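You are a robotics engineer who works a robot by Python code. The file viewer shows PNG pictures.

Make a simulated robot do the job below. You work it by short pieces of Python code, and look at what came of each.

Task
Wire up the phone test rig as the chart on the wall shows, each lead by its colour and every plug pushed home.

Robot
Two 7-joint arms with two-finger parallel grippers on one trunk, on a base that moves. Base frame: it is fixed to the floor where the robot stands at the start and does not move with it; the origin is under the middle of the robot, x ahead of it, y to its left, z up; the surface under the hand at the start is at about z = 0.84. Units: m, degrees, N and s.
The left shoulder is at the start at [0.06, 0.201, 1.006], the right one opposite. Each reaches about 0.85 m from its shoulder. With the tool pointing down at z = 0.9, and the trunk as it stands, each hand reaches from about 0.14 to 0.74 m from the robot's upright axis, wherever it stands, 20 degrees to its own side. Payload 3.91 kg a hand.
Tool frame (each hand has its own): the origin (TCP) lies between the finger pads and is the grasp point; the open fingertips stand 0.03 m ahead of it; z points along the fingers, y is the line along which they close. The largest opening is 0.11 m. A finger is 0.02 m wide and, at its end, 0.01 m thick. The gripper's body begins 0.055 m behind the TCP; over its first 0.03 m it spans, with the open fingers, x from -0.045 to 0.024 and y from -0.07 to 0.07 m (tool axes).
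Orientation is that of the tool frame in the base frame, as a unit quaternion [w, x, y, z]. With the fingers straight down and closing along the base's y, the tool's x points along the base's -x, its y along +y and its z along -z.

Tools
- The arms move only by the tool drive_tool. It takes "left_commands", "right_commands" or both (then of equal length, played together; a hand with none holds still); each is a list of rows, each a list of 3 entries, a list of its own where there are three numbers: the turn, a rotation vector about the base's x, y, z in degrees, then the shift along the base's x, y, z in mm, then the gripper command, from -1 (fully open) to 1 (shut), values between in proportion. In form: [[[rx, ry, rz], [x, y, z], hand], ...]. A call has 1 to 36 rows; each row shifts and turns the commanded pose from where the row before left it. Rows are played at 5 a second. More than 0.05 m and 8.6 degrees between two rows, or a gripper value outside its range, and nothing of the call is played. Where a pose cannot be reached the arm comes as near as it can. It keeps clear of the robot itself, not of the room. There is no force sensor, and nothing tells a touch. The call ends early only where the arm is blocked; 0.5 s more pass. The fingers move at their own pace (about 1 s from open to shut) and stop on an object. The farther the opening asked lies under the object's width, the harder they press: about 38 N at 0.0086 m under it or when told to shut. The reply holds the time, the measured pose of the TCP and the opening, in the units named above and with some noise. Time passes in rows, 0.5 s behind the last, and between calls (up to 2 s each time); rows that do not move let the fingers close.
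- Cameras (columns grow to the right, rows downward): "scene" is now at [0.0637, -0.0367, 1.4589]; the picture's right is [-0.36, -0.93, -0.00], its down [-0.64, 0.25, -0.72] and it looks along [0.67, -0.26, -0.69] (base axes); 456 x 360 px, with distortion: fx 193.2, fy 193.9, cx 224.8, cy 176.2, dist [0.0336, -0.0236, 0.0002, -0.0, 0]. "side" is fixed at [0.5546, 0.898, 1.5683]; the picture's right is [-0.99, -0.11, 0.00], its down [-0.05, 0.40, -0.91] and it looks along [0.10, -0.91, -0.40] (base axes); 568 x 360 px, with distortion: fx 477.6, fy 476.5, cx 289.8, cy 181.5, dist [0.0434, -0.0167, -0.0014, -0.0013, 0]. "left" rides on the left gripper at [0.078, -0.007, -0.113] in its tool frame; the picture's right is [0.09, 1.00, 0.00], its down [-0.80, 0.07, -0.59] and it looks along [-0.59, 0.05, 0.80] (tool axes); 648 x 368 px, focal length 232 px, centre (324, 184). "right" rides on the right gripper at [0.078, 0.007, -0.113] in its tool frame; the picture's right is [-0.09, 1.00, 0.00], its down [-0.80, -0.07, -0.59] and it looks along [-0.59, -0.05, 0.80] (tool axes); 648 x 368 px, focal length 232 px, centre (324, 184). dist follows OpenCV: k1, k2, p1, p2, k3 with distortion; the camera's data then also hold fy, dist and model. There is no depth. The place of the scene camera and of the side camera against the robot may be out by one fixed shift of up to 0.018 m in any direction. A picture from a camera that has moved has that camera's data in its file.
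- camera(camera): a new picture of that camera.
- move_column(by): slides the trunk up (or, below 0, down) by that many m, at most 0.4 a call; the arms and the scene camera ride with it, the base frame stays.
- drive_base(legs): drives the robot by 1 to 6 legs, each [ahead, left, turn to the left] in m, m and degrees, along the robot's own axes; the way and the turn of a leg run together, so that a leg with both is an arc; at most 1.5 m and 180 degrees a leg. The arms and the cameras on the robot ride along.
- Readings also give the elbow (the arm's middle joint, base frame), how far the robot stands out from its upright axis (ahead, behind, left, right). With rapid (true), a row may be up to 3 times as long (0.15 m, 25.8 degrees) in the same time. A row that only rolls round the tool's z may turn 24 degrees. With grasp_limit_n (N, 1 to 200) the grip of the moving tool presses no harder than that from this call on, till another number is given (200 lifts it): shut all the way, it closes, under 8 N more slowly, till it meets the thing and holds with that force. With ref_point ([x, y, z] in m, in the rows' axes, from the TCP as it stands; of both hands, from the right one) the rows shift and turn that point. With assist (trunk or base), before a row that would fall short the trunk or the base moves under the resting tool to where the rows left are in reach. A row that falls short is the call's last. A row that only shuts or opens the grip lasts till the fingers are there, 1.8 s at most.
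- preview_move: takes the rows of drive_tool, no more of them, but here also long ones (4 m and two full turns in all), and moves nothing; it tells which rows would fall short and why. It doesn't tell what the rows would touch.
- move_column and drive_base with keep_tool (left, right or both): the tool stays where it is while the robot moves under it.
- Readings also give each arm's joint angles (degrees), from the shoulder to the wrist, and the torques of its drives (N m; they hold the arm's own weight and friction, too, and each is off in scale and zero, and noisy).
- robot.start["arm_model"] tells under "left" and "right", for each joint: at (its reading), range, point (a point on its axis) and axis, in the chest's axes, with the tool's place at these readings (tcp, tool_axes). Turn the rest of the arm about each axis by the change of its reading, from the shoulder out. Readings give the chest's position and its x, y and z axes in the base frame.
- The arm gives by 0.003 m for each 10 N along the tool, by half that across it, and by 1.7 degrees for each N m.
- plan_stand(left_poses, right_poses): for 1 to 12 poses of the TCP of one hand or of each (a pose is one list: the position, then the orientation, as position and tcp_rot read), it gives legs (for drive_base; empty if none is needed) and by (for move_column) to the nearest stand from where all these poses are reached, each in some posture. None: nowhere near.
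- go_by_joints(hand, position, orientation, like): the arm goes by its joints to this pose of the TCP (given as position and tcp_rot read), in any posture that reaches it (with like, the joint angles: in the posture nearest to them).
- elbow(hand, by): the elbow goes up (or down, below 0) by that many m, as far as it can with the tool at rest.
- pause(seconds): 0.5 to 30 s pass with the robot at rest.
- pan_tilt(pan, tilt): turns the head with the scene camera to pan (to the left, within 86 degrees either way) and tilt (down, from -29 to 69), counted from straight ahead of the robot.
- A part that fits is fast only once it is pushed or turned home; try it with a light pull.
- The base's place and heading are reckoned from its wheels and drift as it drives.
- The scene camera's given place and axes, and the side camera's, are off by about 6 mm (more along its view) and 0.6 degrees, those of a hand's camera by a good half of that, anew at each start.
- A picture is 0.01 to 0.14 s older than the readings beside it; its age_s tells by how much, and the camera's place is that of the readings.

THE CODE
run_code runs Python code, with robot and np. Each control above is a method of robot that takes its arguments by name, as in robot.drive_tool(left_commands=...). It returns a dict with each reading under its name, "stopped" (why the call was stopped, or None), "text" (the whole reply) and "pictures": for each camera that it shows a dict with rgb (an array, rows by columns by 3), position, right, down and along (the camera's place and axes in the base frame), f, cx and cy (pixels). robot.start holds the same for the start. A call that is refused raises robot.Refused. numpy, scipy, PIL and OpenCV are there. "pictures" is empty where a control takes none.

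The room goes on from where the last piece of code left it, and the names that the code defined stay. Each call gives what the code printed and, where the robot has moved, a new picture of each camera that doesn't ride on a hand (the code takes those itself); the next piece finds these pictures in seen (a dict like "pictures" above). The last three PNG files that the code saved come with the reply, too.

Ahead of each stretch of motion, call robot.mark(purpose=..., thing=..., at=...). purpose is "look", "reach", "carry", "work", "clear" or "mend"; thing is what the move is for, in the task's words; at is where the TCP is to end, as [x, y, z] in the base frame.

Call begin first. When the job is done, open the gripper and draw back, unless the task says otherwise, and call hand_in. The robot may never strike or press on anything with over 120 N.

Request:
begin()

```text
The code runs in /workdir/runs/start0.
t: 0.0
left_position: [0.4423, -0.0418, 1.1211]
left_tcp_rot: [0.0, 0.0, 1.0, 0.0]
left_opening: 0.1099
left_joint angles: [-44.0, 36.8, -5.0, 63.4, -12.3, 92.9, 40.4]
left_joint torques: [-3.81, -11.52, 1.7, -7.37, -0.03, 0.02, -0.03]
left_elbow: [0.2092, 0.1616, 1.3044]
right_position: [0.2768, -0.4069, 1.1566]
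right_tcp_rot: [0.0, 0.001, 1.0, 0.0]
right_opening: 0.1101
right_joint angles: [27.1, -13.1, 6.2, 89.2, -17.4, 96.1, -24.0]
right_joint torques: [-1.72, -6.18, 1.67, -7.31, -0.05, -0.04, 0.01]
right_elbow: [-0.0072, -0.2832, 1.3308]
trunk travel left (down, up): [-0.45, 0.14]
robot x, y, heading: [-0.0004, 0.0026, 0.0]
stands out: [0.496, 0.287, 0.299, 0.478]
chest position: [0.0011, -0.0003, 1.0086]
chest axes: [[1.0, 0.0, -0.0006], [0.0, 1.0, 0.0005], [0.0006, -0.0005, 1.0]]
head pan, tilt: [-21.2, 43.7]
at 0 s; pictures: scene, side
```

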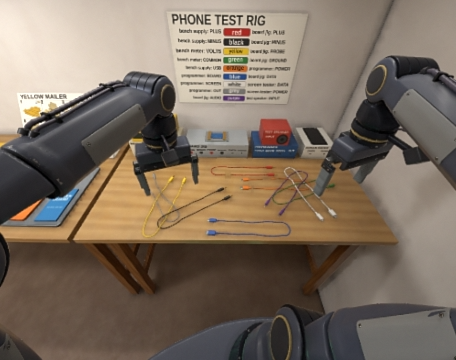

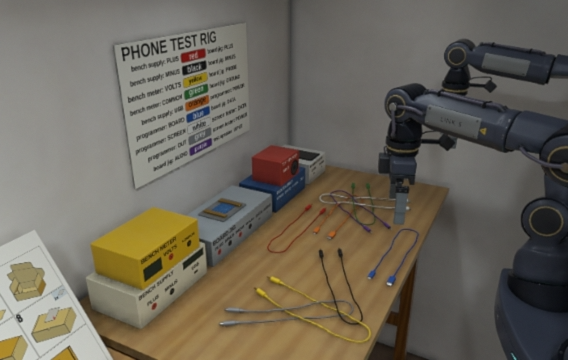

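```python
import numpy as np, cv2, os
from PIL import Image
print(robot.start.keys())
print(robot.start['arm_model'])
pics={}
for c in ['scene','side','left','right']:
    r=robot.camera(camera=c)
    p=r['pictures'][c]
    pics[c]=p
    print(c,{k:(v if k!='rgb' else v.shape) for k,v in p.items()})
def save(img,name,s=1):
    im=Image.fromarray(np.asarray(img).astype(np.uint8))
    if s!=1: im=im.resize((int(im.width*s),int(im.height*s)),Image.LANCZOS)
    im.save(name)
save(pics['scene']['rgb'],'scene.png',3)
save(pics['left']['rgb'],'left.png',2)
save(pics['right']['rgb'],'right.png',2)
print(os.getcwd())
```

```text
dict_keys(['stopped', 'text', 't', 'left_position', 'left_tcp_rot', 'left_opening', 'left_joint angles', 'left_joint torques', 'left_elbow', 'right_position', 'right_tcp_rot', 'right_opening', 'right_joint angles', 'right_joint torques', 'right_elbow', 'trunk travel left (down, up)', 'robot x, y, heading', 'stands out', 'chest position', 'chest axes', 'head pan, tilt', 'pictures', 'arm_model'])
{'left': {'at': [-44.01, 36.79, -5.03, 63.41, -12.32, 92.87, 40.42], 'range': [[-129.0, 129.0], [-84.0, 118.0], [-147.0, 147.0], [2.0, 152.0], [-164.0, 164.0], [-115.0, 115.0], [-172.0, 172.0]], 'point': [[0.0595, 0.1466, -0.1532], [0.0594, 0.2019, -0.002], [0.103, 0.1901, 0.0887], [0.2048, 0.1627, 0.3006], [0.2807, 0.0981, 0.3056], [0.442, -0.0393, 0.3164], [0.4421, -0.0393, 0.2464]], 'axis': [[-0.0006, 0.3433, 0.9392], [0.6949, 0.6755, -0.2465], [-0.4302, 0.1158, -0.8953], [0.6417, 0.7368, -0.213], [-0.7603, 0.6475, -0.0508], [0.6484, 0.7613, 0.0001], [-0.0007, 0.0005, 1.0]], 'slides': [False, False, False, False, False, False, False], 'tcp': [0.4422, -0.0394, 0.1114], 'tool_axes': [[-1.0, -0.0001, -0.0007], [-0.0001, 1.0, -0.0005], [0.0007, -0.0005, -1.0]]}, 'right':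 {'at': [27.1, -13.07, 6.21, 89.22, -17.36, 96.09, -23.98], 'range': [[-129.0, 129.0], [-84.0, 118.0], [-147.0, 147.0], [2.0, 152.0], [-164.0, 164.0], [-115.0, 115.0], [-172.0, 172.0]], 'point': [[0.0595, -0.1458, -0.1531], [0.0594, -0.2009, -0.0019], [0.0389, -0.2249, 0.0945], [-0.0088, -0.281, 0.3194], [0.0819, -0.3213, 0.33], [0.2746, -0.4071, 0.3526], [0.2746, -0.4071, 0.2826]], 'axis': [[0.0006, 0.3425, -0.9395], [0.4554, 0.8364, 0.3051], [-0.2019, -0.2368, 0.9504], [0.359, 0.8849, 0.2967], [0.9084, -0.4043, 0.1066], [0.4066, 0.9136, 0.0], [0.0006, -0.0002, -1.0]], 'slides': [False, False, False, False, False, False, False], 'tcp': [0.2747, -0.4071, 0.1476], 'tool_axes': [[-1.0, 0.0001, -0.0006], [0.0001, 1.0, -0.0002], [0.0006, -0.0002, -1.0]]}}
scene {'position': array([ 0.0637, -0.0367,  1.4589]), 'right': array([-3.610e-01, -9.326e-01, -2.000e-04]), 'down': array([-0.6447,  0.2498, -0.7225]), 'along': array([ 0.6738, -0.2607, -0.6914]), 'f': 193.2, 'cx': 224.8, 'cy': 176.2, 'fy': 193.9, 'dist': array([ 0.0336, -0.0236,  0.0002, -0.    ,  0.    ]), 'model': 'radial', 'age_s': 0.034, 'rgb': (360, 456, 3)}
side {'position': array([0.5546, 0.898 , 1.5683]), 'right': array([-0.9936, -0.1129,  0.    ]), 'down': array([-0.0456,  0.4013, -0.9148]), 'along': array([ 0.1033, -0.909 , -0.4039]), 'f': 477.6, 'cx': 289.8, 'cy': 181.5, 'fy': 476.5, 'dist': array([ 0.0434, -0.0167, -0.0014, -0.0013,  0.    ]), 'model': 'radial', 'age_s': 0.042, 'rgb': (360, 568, 3)}
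left {'position': array([ 0.3665, -0.0464,  1.2356]), 'right': array([-8.720e-02,  9.962e-01, -3.000e-04]), 'down': array([0.802 , 0.0704, 0.5932]), 'along': array([ 0.591 ,  0.0514, -0.8051]), 'f': 232.5, 'cx': 324.0, 'cy': 184.0, 'age_s': 0.046, 'rgb': (368, 648, 3)}
right {'position': array([ 0.1971, -0.4017,  1.2688]), 'right': array([8.700e-02, 9.962e-01, 3.000e-04]), 'down': array([ 0.8009, -0.0701,  0.5946]), 'along': array([ 0.5925, -0.0515, -0.804 ]), 'f': 232.5, 'cx': 324.0, 'cy': 184.0, 'age_s': 0.051, 'rgb': (368, 648, 3)}
/workdir/runs/start0
at 0 s; pictures: scene.png, left.png, right.png
```

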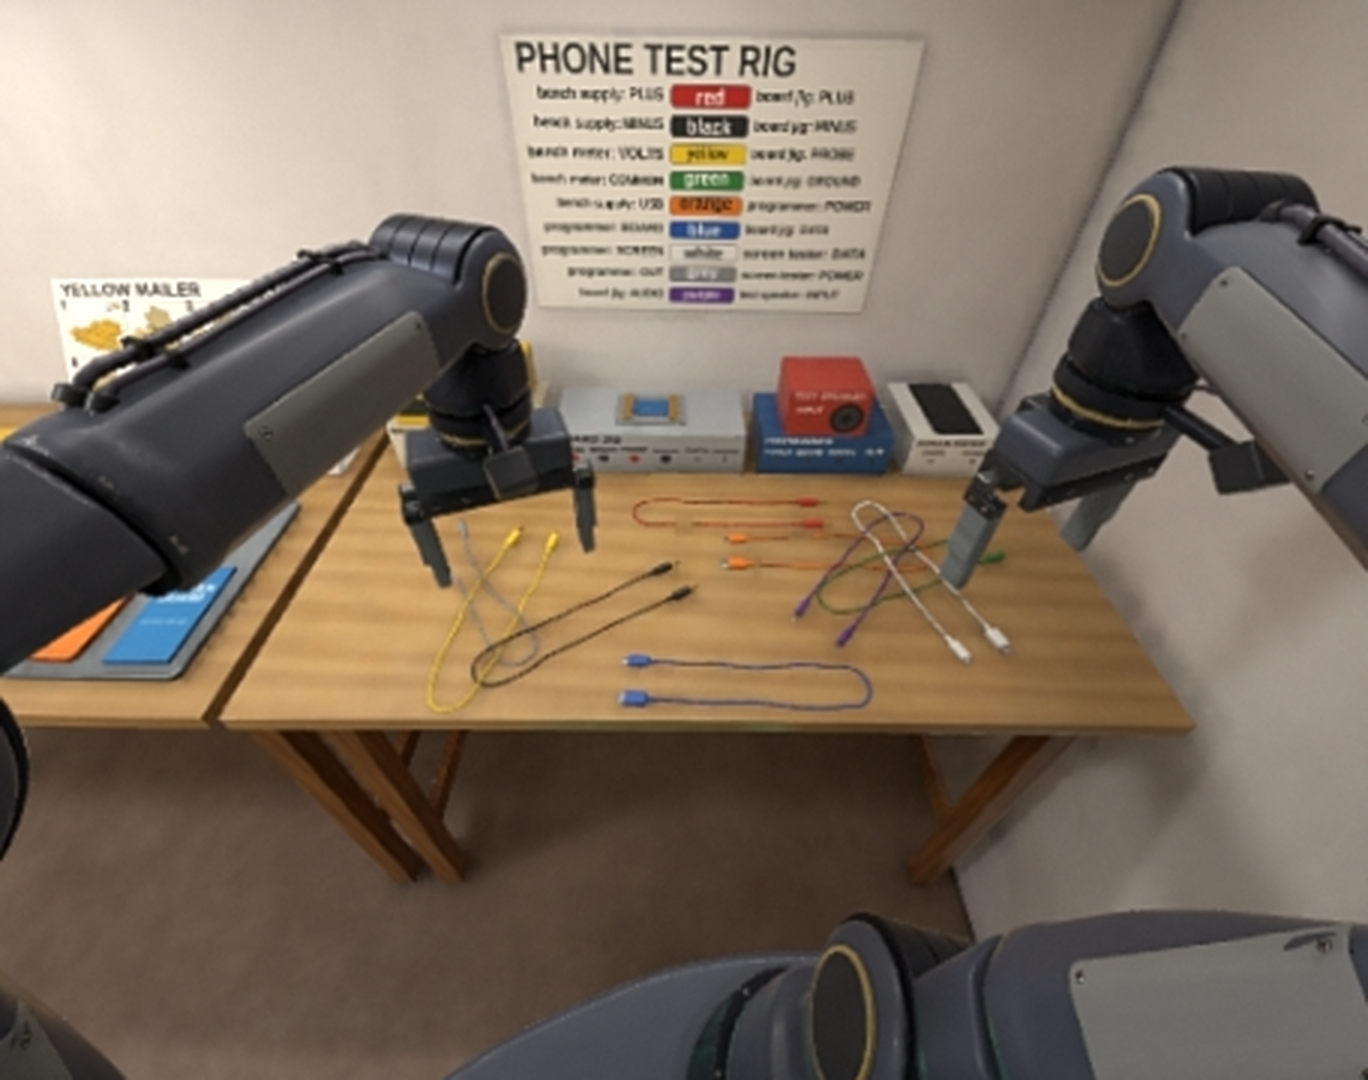

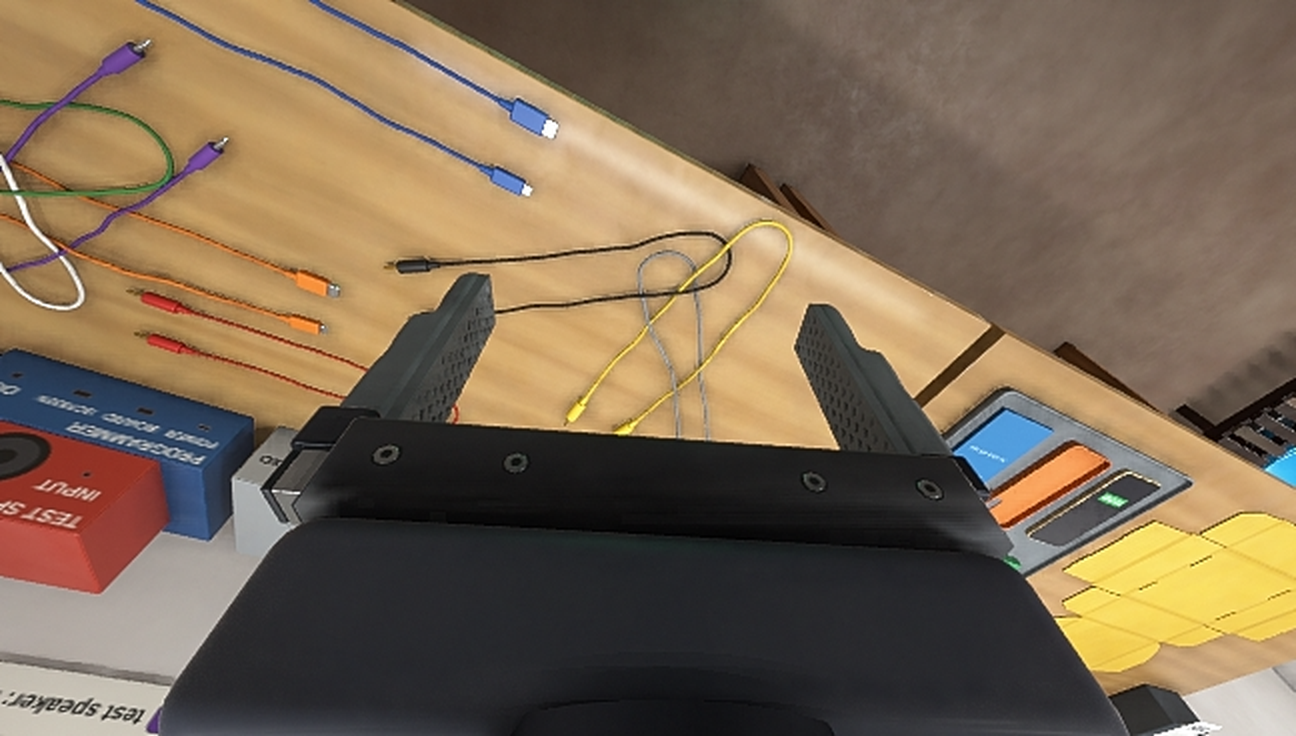

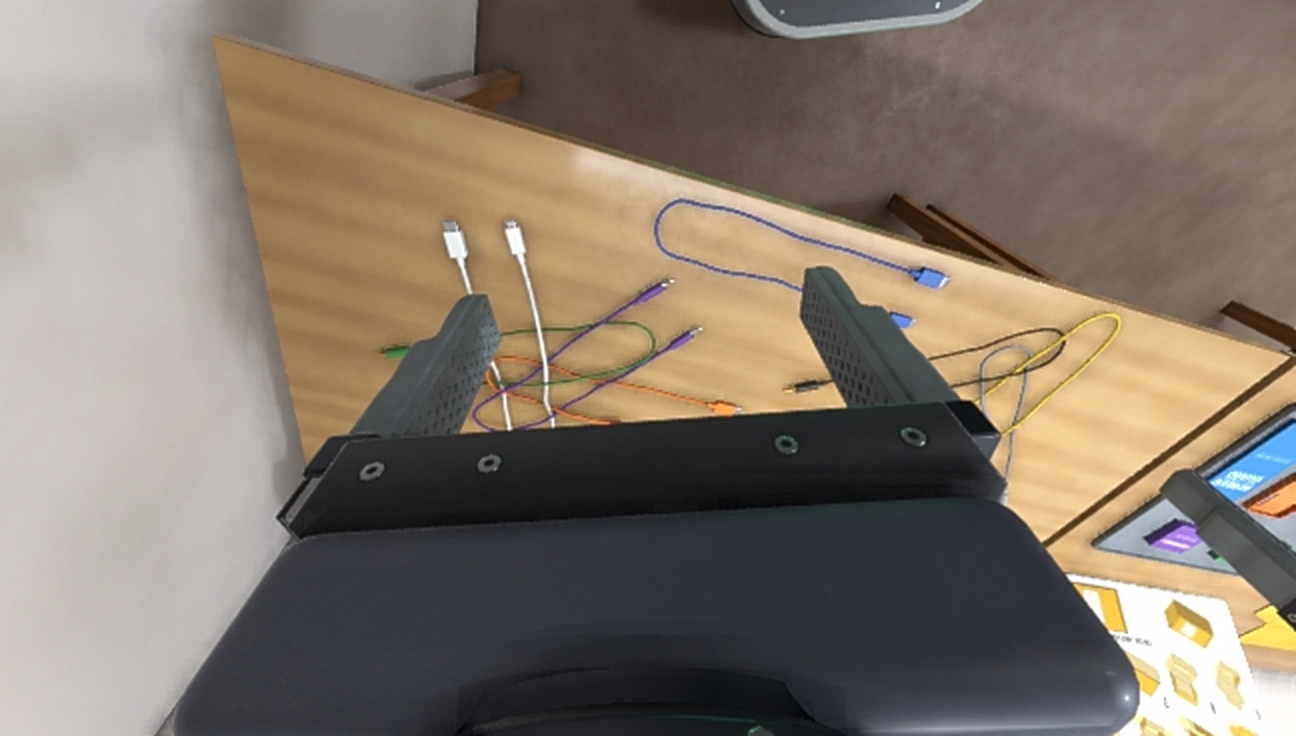

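```python
def avg(c,n=6):
    ps=[robot.camera(camera=c)['pictures'][c] for i in range(n)]
    p=dict(ps[-1]); p['rgb']=np.mean([q['rgb'].astype(float) for q in ps],0)
    for k in ['position','right','down','along']:
        p[k]=np.mean([q[k] for q in ps],0)
    return p
def crop(p,box,s,name=None,flip=False):
    x0,y0,x1,y1=box
    im=np.clip(p['rgb'],0,255).astype(np.uint8)[y0:y1,x0:x1]
    im=cv2.resize(im,None,fx=s,fy=s,interpolation=cv2.INTER_CUBIC)
    if flip: im=im[::-1,::-1]
    if name: Image.fromarray(im).save(name)
    return im
P0={c:avg(c) for c in ['scene','side','left','right']}
crop(P0['scene'],(160,5,320,110),8,'a.png')
crop(P0['side'],(100,15,270,195),6,'b.png')
crop(P0['side'],(70,130,460,360),3.5,'c.png')
```

```text
at 0 s; pictures: a.png, b.png, c.png
```

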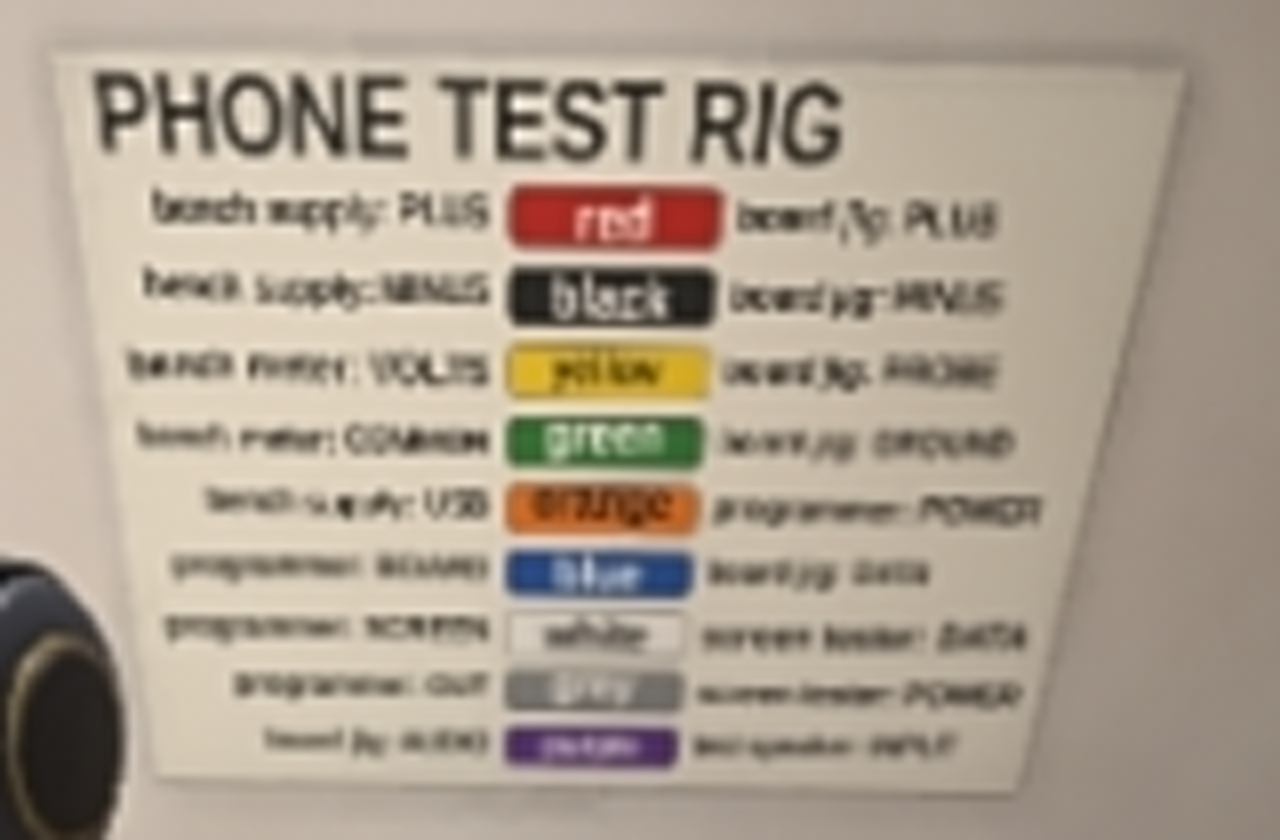

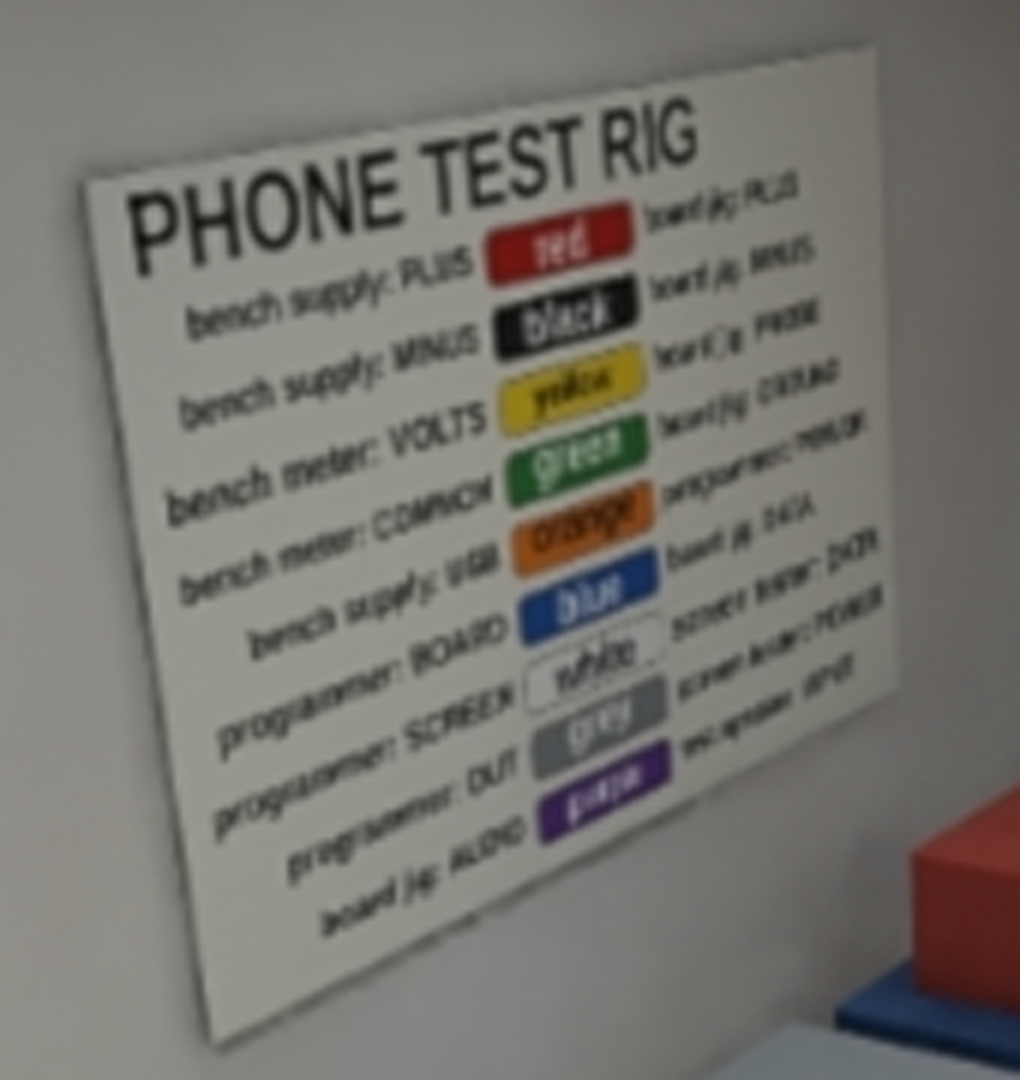

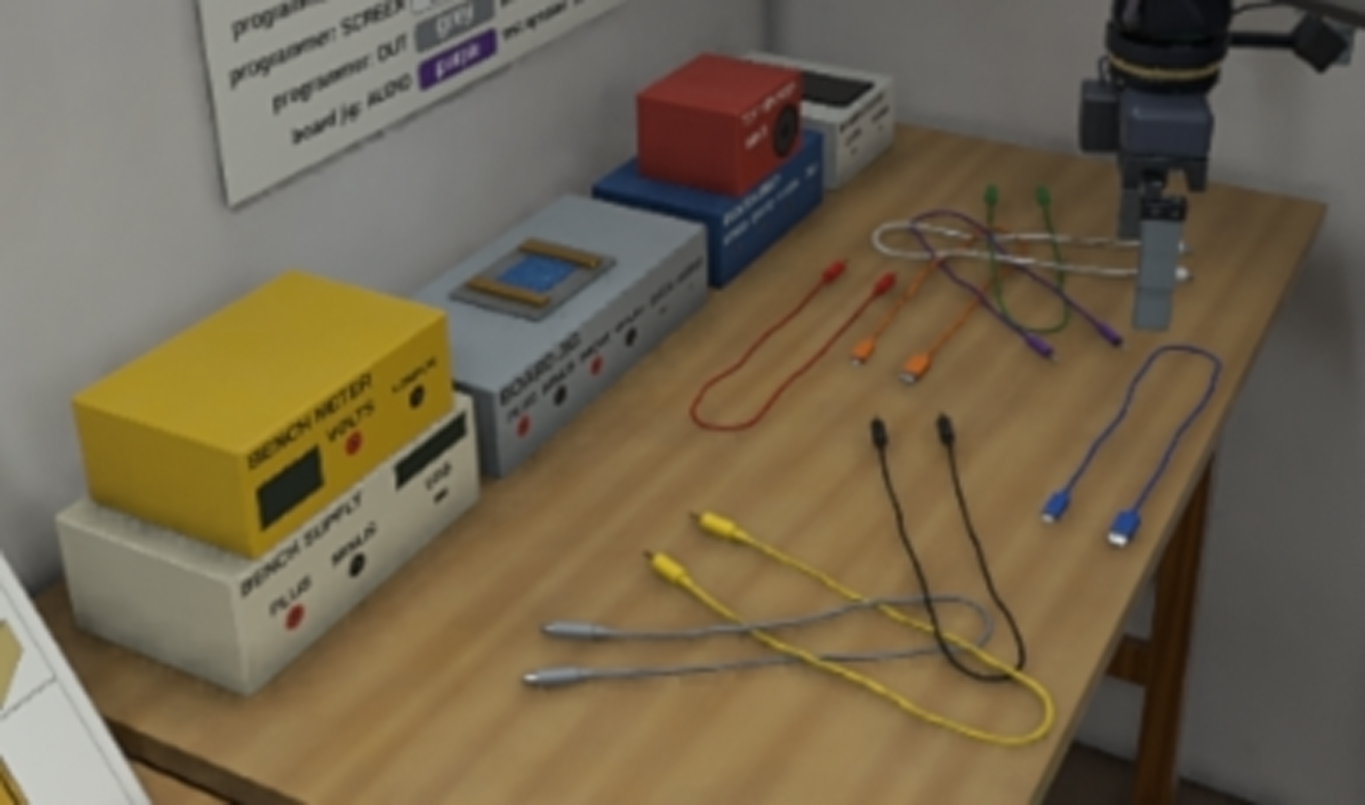

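```python
from scipy.spatial.transform import Rotation as Rot
def camR(p):
    R=np.array([p['right'],p['down'],p['along']],float)
    u,s,vt=np.linalg.svd(R); return u@vt
def proj(p,X):
    X=np.asarray(X,float); sh=X.shape[:-1]
    c=(X.reshape(-1,3)-p['position'])@camR(p).T
    z=np.where(c[:,2]>1e-3,c[:,2],np.nan)
    x=c[:,0]/z; y=c[:,1]/z
    if 'dist' in p:
        k1,k2,p1,p2,k3=p['dist']; r2=x*x+y*y
        r2=np.where(r2>3.0,np.nan,r2)
        rad=1+k1*r2+k2*r2*r2+k3*r2**3
        x,y=x*rad+2*p1*x*y+p2*(r2+2*x*x), y*rad+p1*(r2+2*y*y)+2*p2*x*y
    return np.stack([p['f']*x+p['cx'],p.get('fy',p['f'])*y+p['cy']],-1).reshape(sh+(2,))
def ray(p,uv):
    x=(uv[0]-p['cx'])/p['f']; y=(uv[1]-p['cy'])/p.get('fy',p['f'])
    if 'dist' in p:
        k1,k2,p1,p2,k3=p['dist']; xd,yd=x,y
        for i in range(30):
            r2=x*x+y*y; rad=1+k1*r2+k2*r2*r2+k3*r2**3
            x=(xd-2*p1*x*y-p2*(r2+2*x*x))/rad; y=(yd-p1*(r2+2*y*y)-2*p2*x*y)/rad
    d=camR(p).T@np.array([x,y,1.]); return d/np.linalg.norm(d)
def onz(p,uv,z):
    d=ray(p,uv); return p['position']+d*(z-p['position'][2])/d[2]
def tri(obs):
    A=np.zeros((3,3)); b=np.zeros(3)
    for p,uv in obs:
        d=ray(p,uv); M=np.eye(3)-np.outer(d,d); A+=M; b+=M@p['position']
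    X=np.linalg.solve(A,b)
    return X,[np.round(proj(p,X)-np.array(uv),1) for p,uv in obs]
def warp(p,O,eu,ev,w,h,res):
    uu,vv=np.meshgrid(np.arange(w),np.arange(h))
    X=np.asarray(O)+uu[...,None]*res*np.asarray(eu)+vv[...,None]*res*np.asarray(ev)
    m=np.nan_to_num(proj(p,X),nan=-100).astype(np.float32)
    return cv2.remap(np.clip(p['rgb'],0,255).astype(np.uint8),m[...,0],m[...,1],cv2.INTER_CUBIC)
def top(p,z=0.84,xr=(0.1,1.0),yr=(-0.9,0.4),res=0.001,grid=0.1):
    w=int((yr[1]-yr[0])/res); h=int((xr[1]-xr[0])/res)
    im=warp(p,[xr[1],yr[1],z],[0,-1,0],[-1,0,0],w,h,res)
    if grid:
        for x in np.arange(np.ceil(xr[0]/grid)*grid,xr[1],grid):
            for y in np.arange(np.ceil(yr[0]/grid)*grid,yr[1],grid):
                c=(int(round((yr[1]-y)/res)),int(round((xr[1]-x)/res)))
                cv2.drawMarker(im,c,(0,255,255),cv2.MARKER_CROSS,7,1)
                cv2.putText(im,'%.2f,%.2f'%(x,y),(c[0]+3,c[1]-3),0,0.3,(0,255,255),1)
    return im
save(top(P0['scene']),'a.png');save(top(P0['side']),'b.png');save(top(P0['left']),'c.png')
```

```text
at 0 s; pictures: a.png, b.png, c.png
```

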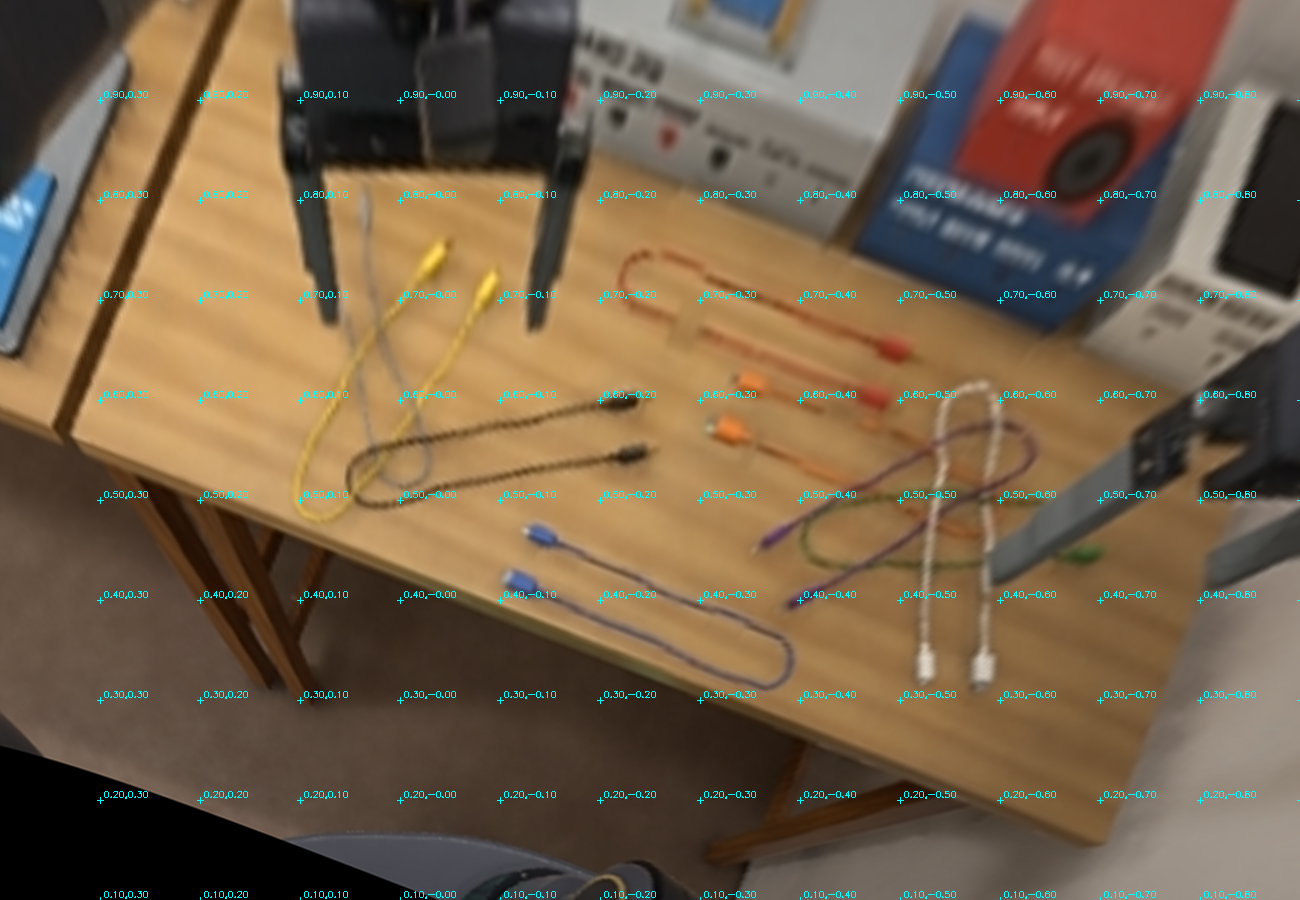

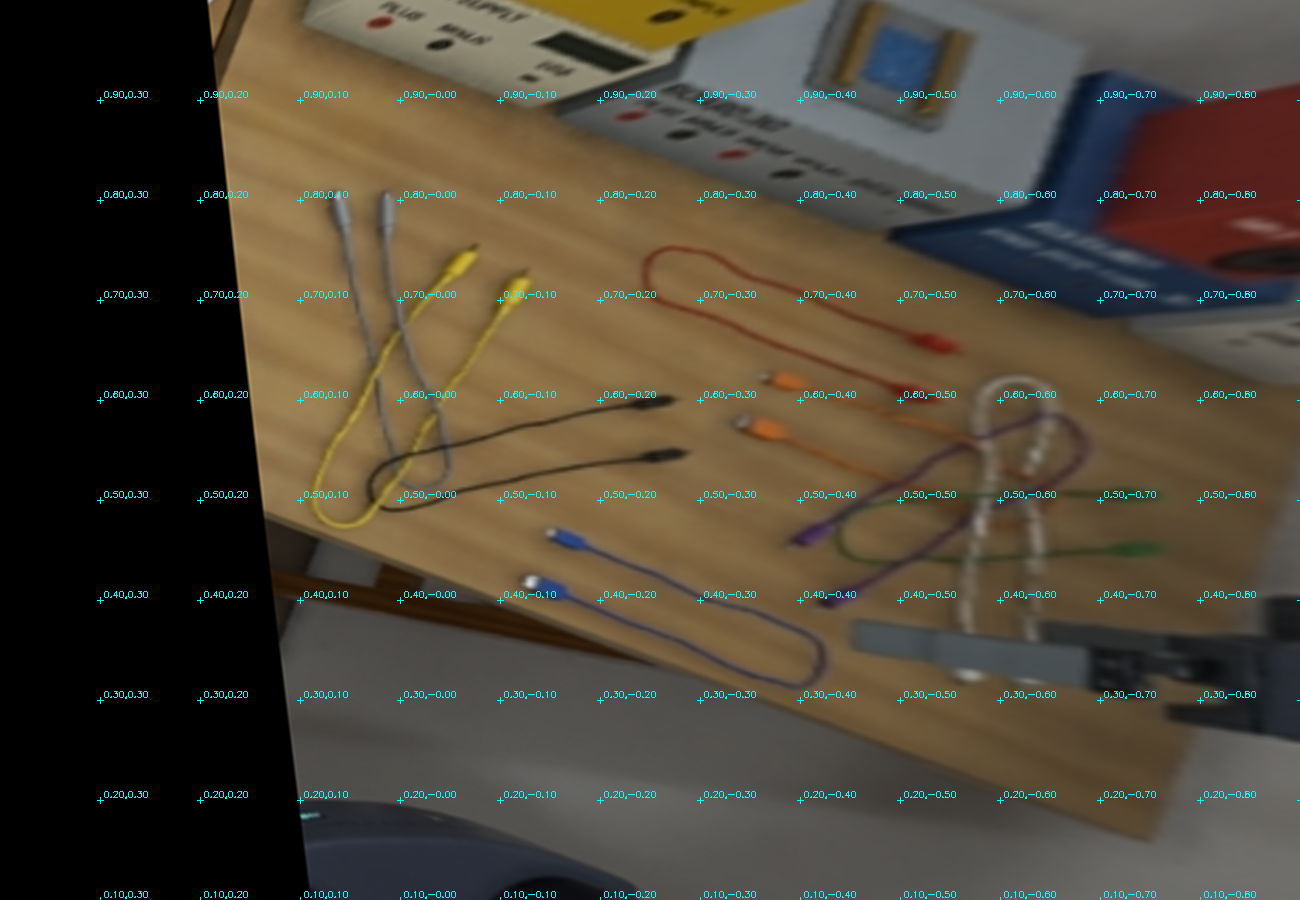

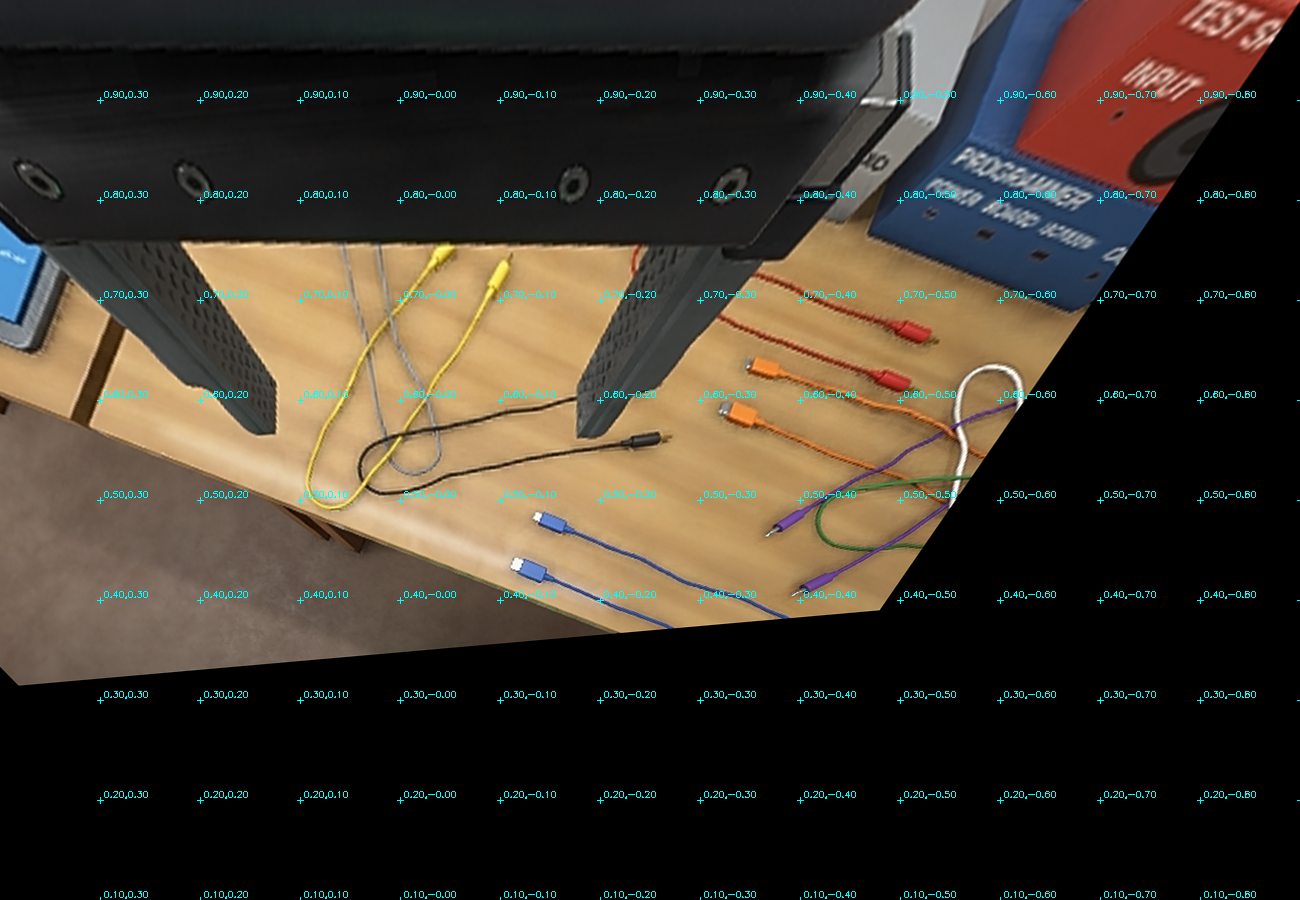

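```python
BA=np.radians(-21.2)
def RB(): return Rot.from_euler('z',BA).as_matrix()
def W(b): return np.asarray(b,float)@RB().T
def B(w): return np.asarray(w,float)@RB()
def face(p,u,vr=(-0.55,0.5),zr=(0.82,1.02),res=0.0008,grid=0.05):
    w=int((vr[1]-vr[0])/res); h=int((zr[1]-zr[0])/res)
    im=warp(p,W([u,vr[1],zr[1]]),W([0,-1,0]),[0,0,-1],w,h,res)
    if grid:
        for v in np.arange(np.ceil(vr[0]/grid)*grid,vr[1],grid):
            c=int(round((vr[1]-v)/res)); cv2.line(im,(c,0),(c,8),(0,255,255),1); cv2.putText(im,'%.2f'%v,(c+2,16),0,0.35,(0,255,255),1)
        for z in np.arange(np.ceil(zr[0]/0.02)*0.02,zr[1],0.02):
            c=int(round((zr[1]-z)/res)); cv2.line(im,(0,c),(8,c),(0,255,255),1); cv2.putText(im,'%.2f'%z,(10,c+3),0,0.35,(0,255,255),1)
    return im
save(np.vstack([face(P0[c],0.885) for c in ['scene','side','left']]),'a.png')
crop(P0['side'],(350,20,568,360),3,'b.png')
crop(P0['left'],(0,0,330,300),4,'c.png',flip=True)
for uv in [(345,205),(333,150),(365,45),(390,0)]: print(B(onz(P0['scene'],uv,0.84)))
print('base', [np.round(onz(P0['right'],(430,18),z),3) for z in (0.1,0.2,0.3)])
```

```text
[ 0.55461643 -0.48875     0.84      ]
[ 0.92142901 -0.58851249  0.84      ]
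[ 3.61090547 -2.15155031  0.84      ]
[ 27.28109716 -17.26335472   0.84      ]
base [array([0.254, 0.029, 0.1  ]), array([ 0.25 , -0.008,  0.2  ]), array([ 0.245, -0.045,  0.3  ])]
at 0 s; pictures: a.png, b.png, c.png
```

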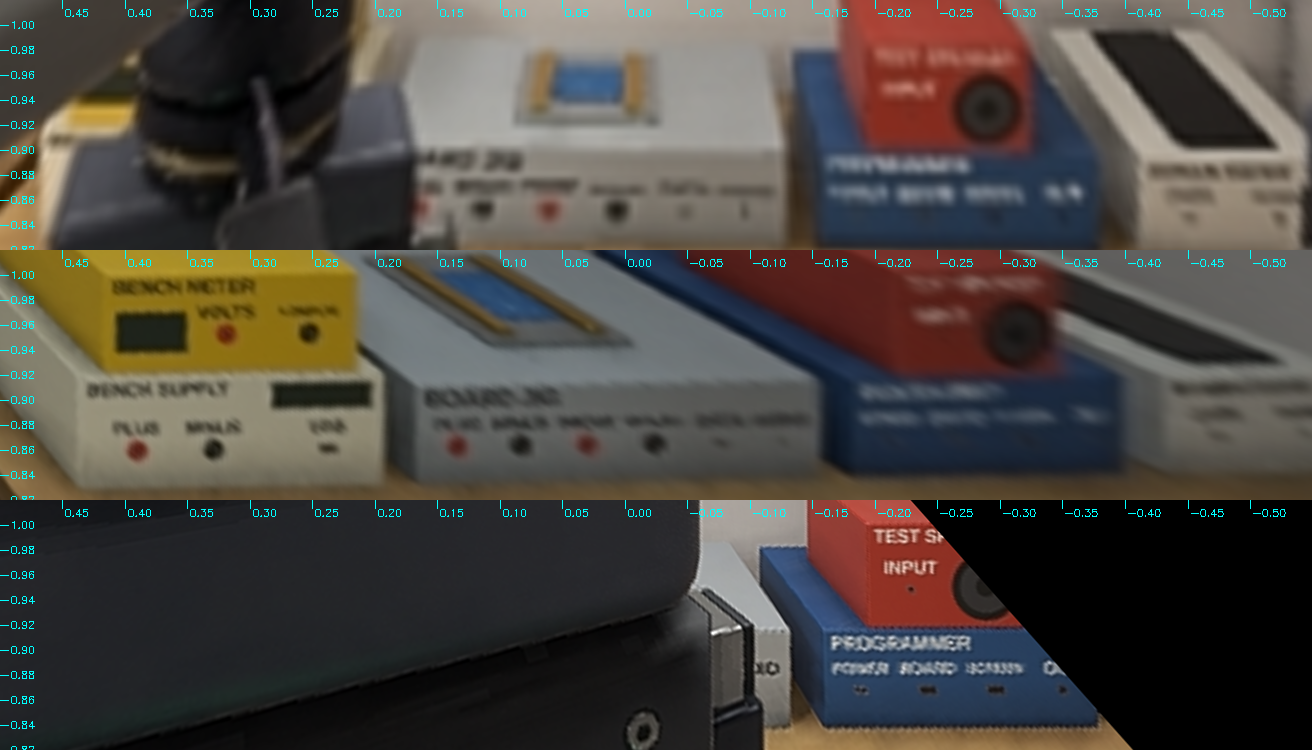

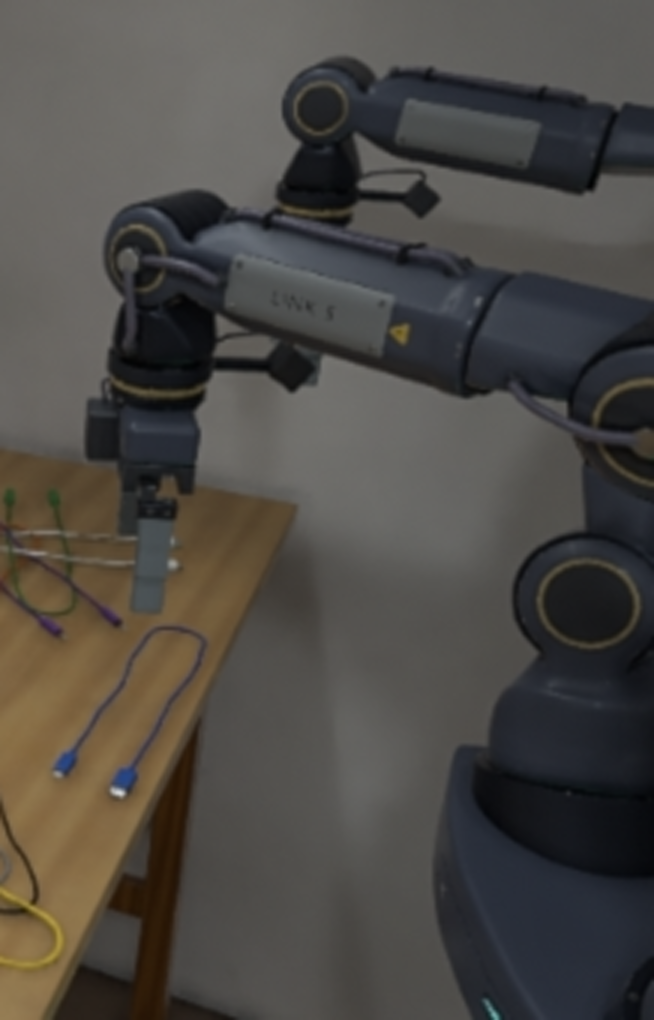

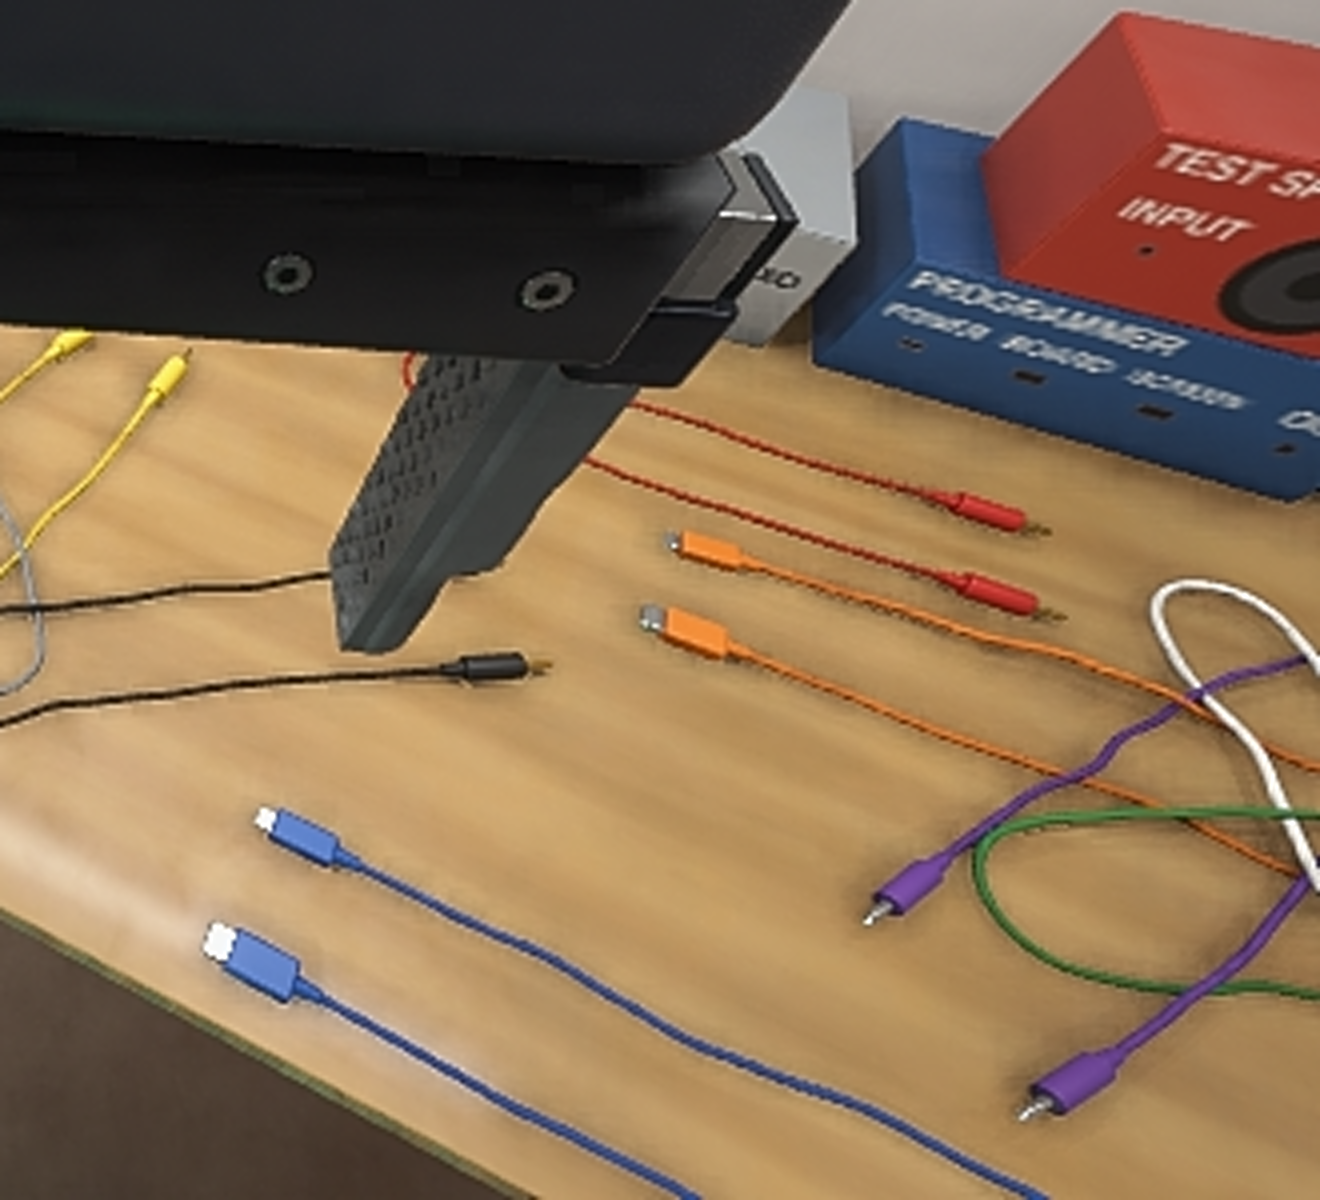

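```python
def ony(p,uv,y):
    d=ray(p,uv); return p['position']+d*(y-p['position'][1])/d[1]
for uv in [(495,313),(503,270),(510,355)]:
    print([np.round(ony(P0['side'],uv,y),3) for y in (0,0.1,0.15)])
for uv in [(255,319),(200,330),(150,358)]:
    print([np.round(onz(P0['scene'],uv,z),3) for z in (0.75,0.8,0.85)])
AM=robot.start['arm_model']
def rodr(a,t):
    K=np.array([[0,-a[2],a[1]],[a[2],0,-a[0]],[-a[1],a[0],0]]); return np.eye(3)+np.sin(t)*K+(1-np.cos(t))*K@K
class Arm:
    def __init__(s,h):
        m=AM[h]; s.at=np.array(m['at']); s.rng=np.array(m['range']); s.P=np.array(m['point']); s.A=np.array(m['axis']); s.A/=np.linalg.norm(s.A,axis=1)[:,None]
        s.tcp=np.array(m['tcp']); s.R0=np.array(m['tool_axes']).T
    def fk(s,q):
        R=np.eye(3); t=np.zeros(3); Ps=[];As=[]
        for i in range(7):
            Ps.append(R@s.P[i]+t); As.append(R@s.A[i])
            Ri=rodr(s.A[i],np.radians(q[i]-s.at[i])); t=R@(s.P[i]-Ri@s.P[i])+t; R=R@Ri
        p=R@s.tcp+t; Ps=np.array(Ps); As=np.array(As)
        J=np.vstack([np.cross(As,p-Ps).T,As.T])
        return p,R@s.R0,J,Ps
    def ik(s,p,R,q0,it=60,mid=0.0):
        q=np.array(q0,float)
        for k in range(it):
            pp,RR,J,_=s.fk(q)
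            e=np.r_[p-pp,0.3*Rot.from_matrix(R@RR.T).as_rotvec()]; J=J*np.array([1,1,1,.3,.3,.3])[:,None]
            Ji=J.T@np.linalg.inv(J@J.T+1e-4*np.eye(6))
            dq=Ji@e
            if mid:
                x=(q-s.rng.mean(1))/(np.diff(s.rng)[:,0]/2)
                dq+=(np.eye(7)-Ji@J)@(-mid*x**3)
            n=np.abs(dq).max()
            if n>0.3: dq*=0.3/n
            q=np.clip(q+np.degrees(dq),s.rng[:,0],s.rng[:,1])
            if np.linalg.norm(e)<1e-4 and not mid: break
        pp,RR,J,_=s.fk(q)
        return q,np.linalg.norm(np.r_[p-pp,0.3*Rot.from_matrix(R@RR.T).as_rotvec()])
ARM={h:Arm(h) for h in ['left','right']}
def toolR(yaw,tilt,roll=0):
    # plug points along heading yaw (deg); fingers lean 'tilt' from vertical towards the plug's tip
    t=np.radians(tilt)
    R=np.array([[-np.cos(t),0,np.sin(t)],[0,1,0],[-np.sin(t),0,-np.cos(t)]])
    return Rot.from_euler('z',yaw,degrees=True).as_matrix()@Rot.from_euler('x',roll,degrees=True).as_matrix()@R
for h in ARM:
    best=0
    a=ARM[h]
    for e in (2,10,20,30,40,60,90,120,152):
        q=a.at.copy(); q[3]=e; Ps=a.fk(q)[3]; print(h,e,round(np.linalg.norm(Ps[5]-Ps[1]),3),end='; ')
    print()
for c in ['left','right']:
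    r=robot.camera(camera=c); print({k:v for k,v in r.items() if k not in('pictures',)})
```

```text
[array([0.202, 0.   , 0.874]), array([0.241, 0.1  , 0.952]), array([0.261, 0.15 , 0.99 ])]
[array([0.204, 0.   , 0.987]), array([0.243, 0.1  , 1.052]), array([0.262, 0.15 , 1.084])]
[array([0.151, 0.   , 0.76 ]), array([0.196, 0.1  , 0.85 ]), array([0.218, 0.15 , 0.895])]
[array([ 0.15 , -0.167,  0.75 ]), array([ 0.144, -0.157,  0.8  ]), array([ 0.138, -0.148,  0.85 ])]
[array([ 0.185, -0.007,  0.75 ]), array([ 0.176, -0.009,  0.8  ]), array([ 0.168, -0.011,  0.85 ])]
[array([0.175, 0.134, 0.75 ]), array([0.167, 0.122, 0.8  ]), array([0.159, 0.11 , 0.85 ])]
left 2 0.65; left 10 0.647; left 20 0.64; left 30 0.628; left 40 0.611; left 60 0.563; left 90 0.46; left 120 0.326; left 152 0.159; 
right 2 0.65; right 10 0.648; right 20 0.64; right 30 0.628; right 40 0.611; right 60 0.563; right 90 0.46; right 120 0.326; right 152 0.159; 
{'stopped': None, 'text': 'taken', 'taken': ''}
{'stopped': None, 'text': 'taken', 'taken': ''}
at 0 s; pictures: none, as the robot has not moved
```

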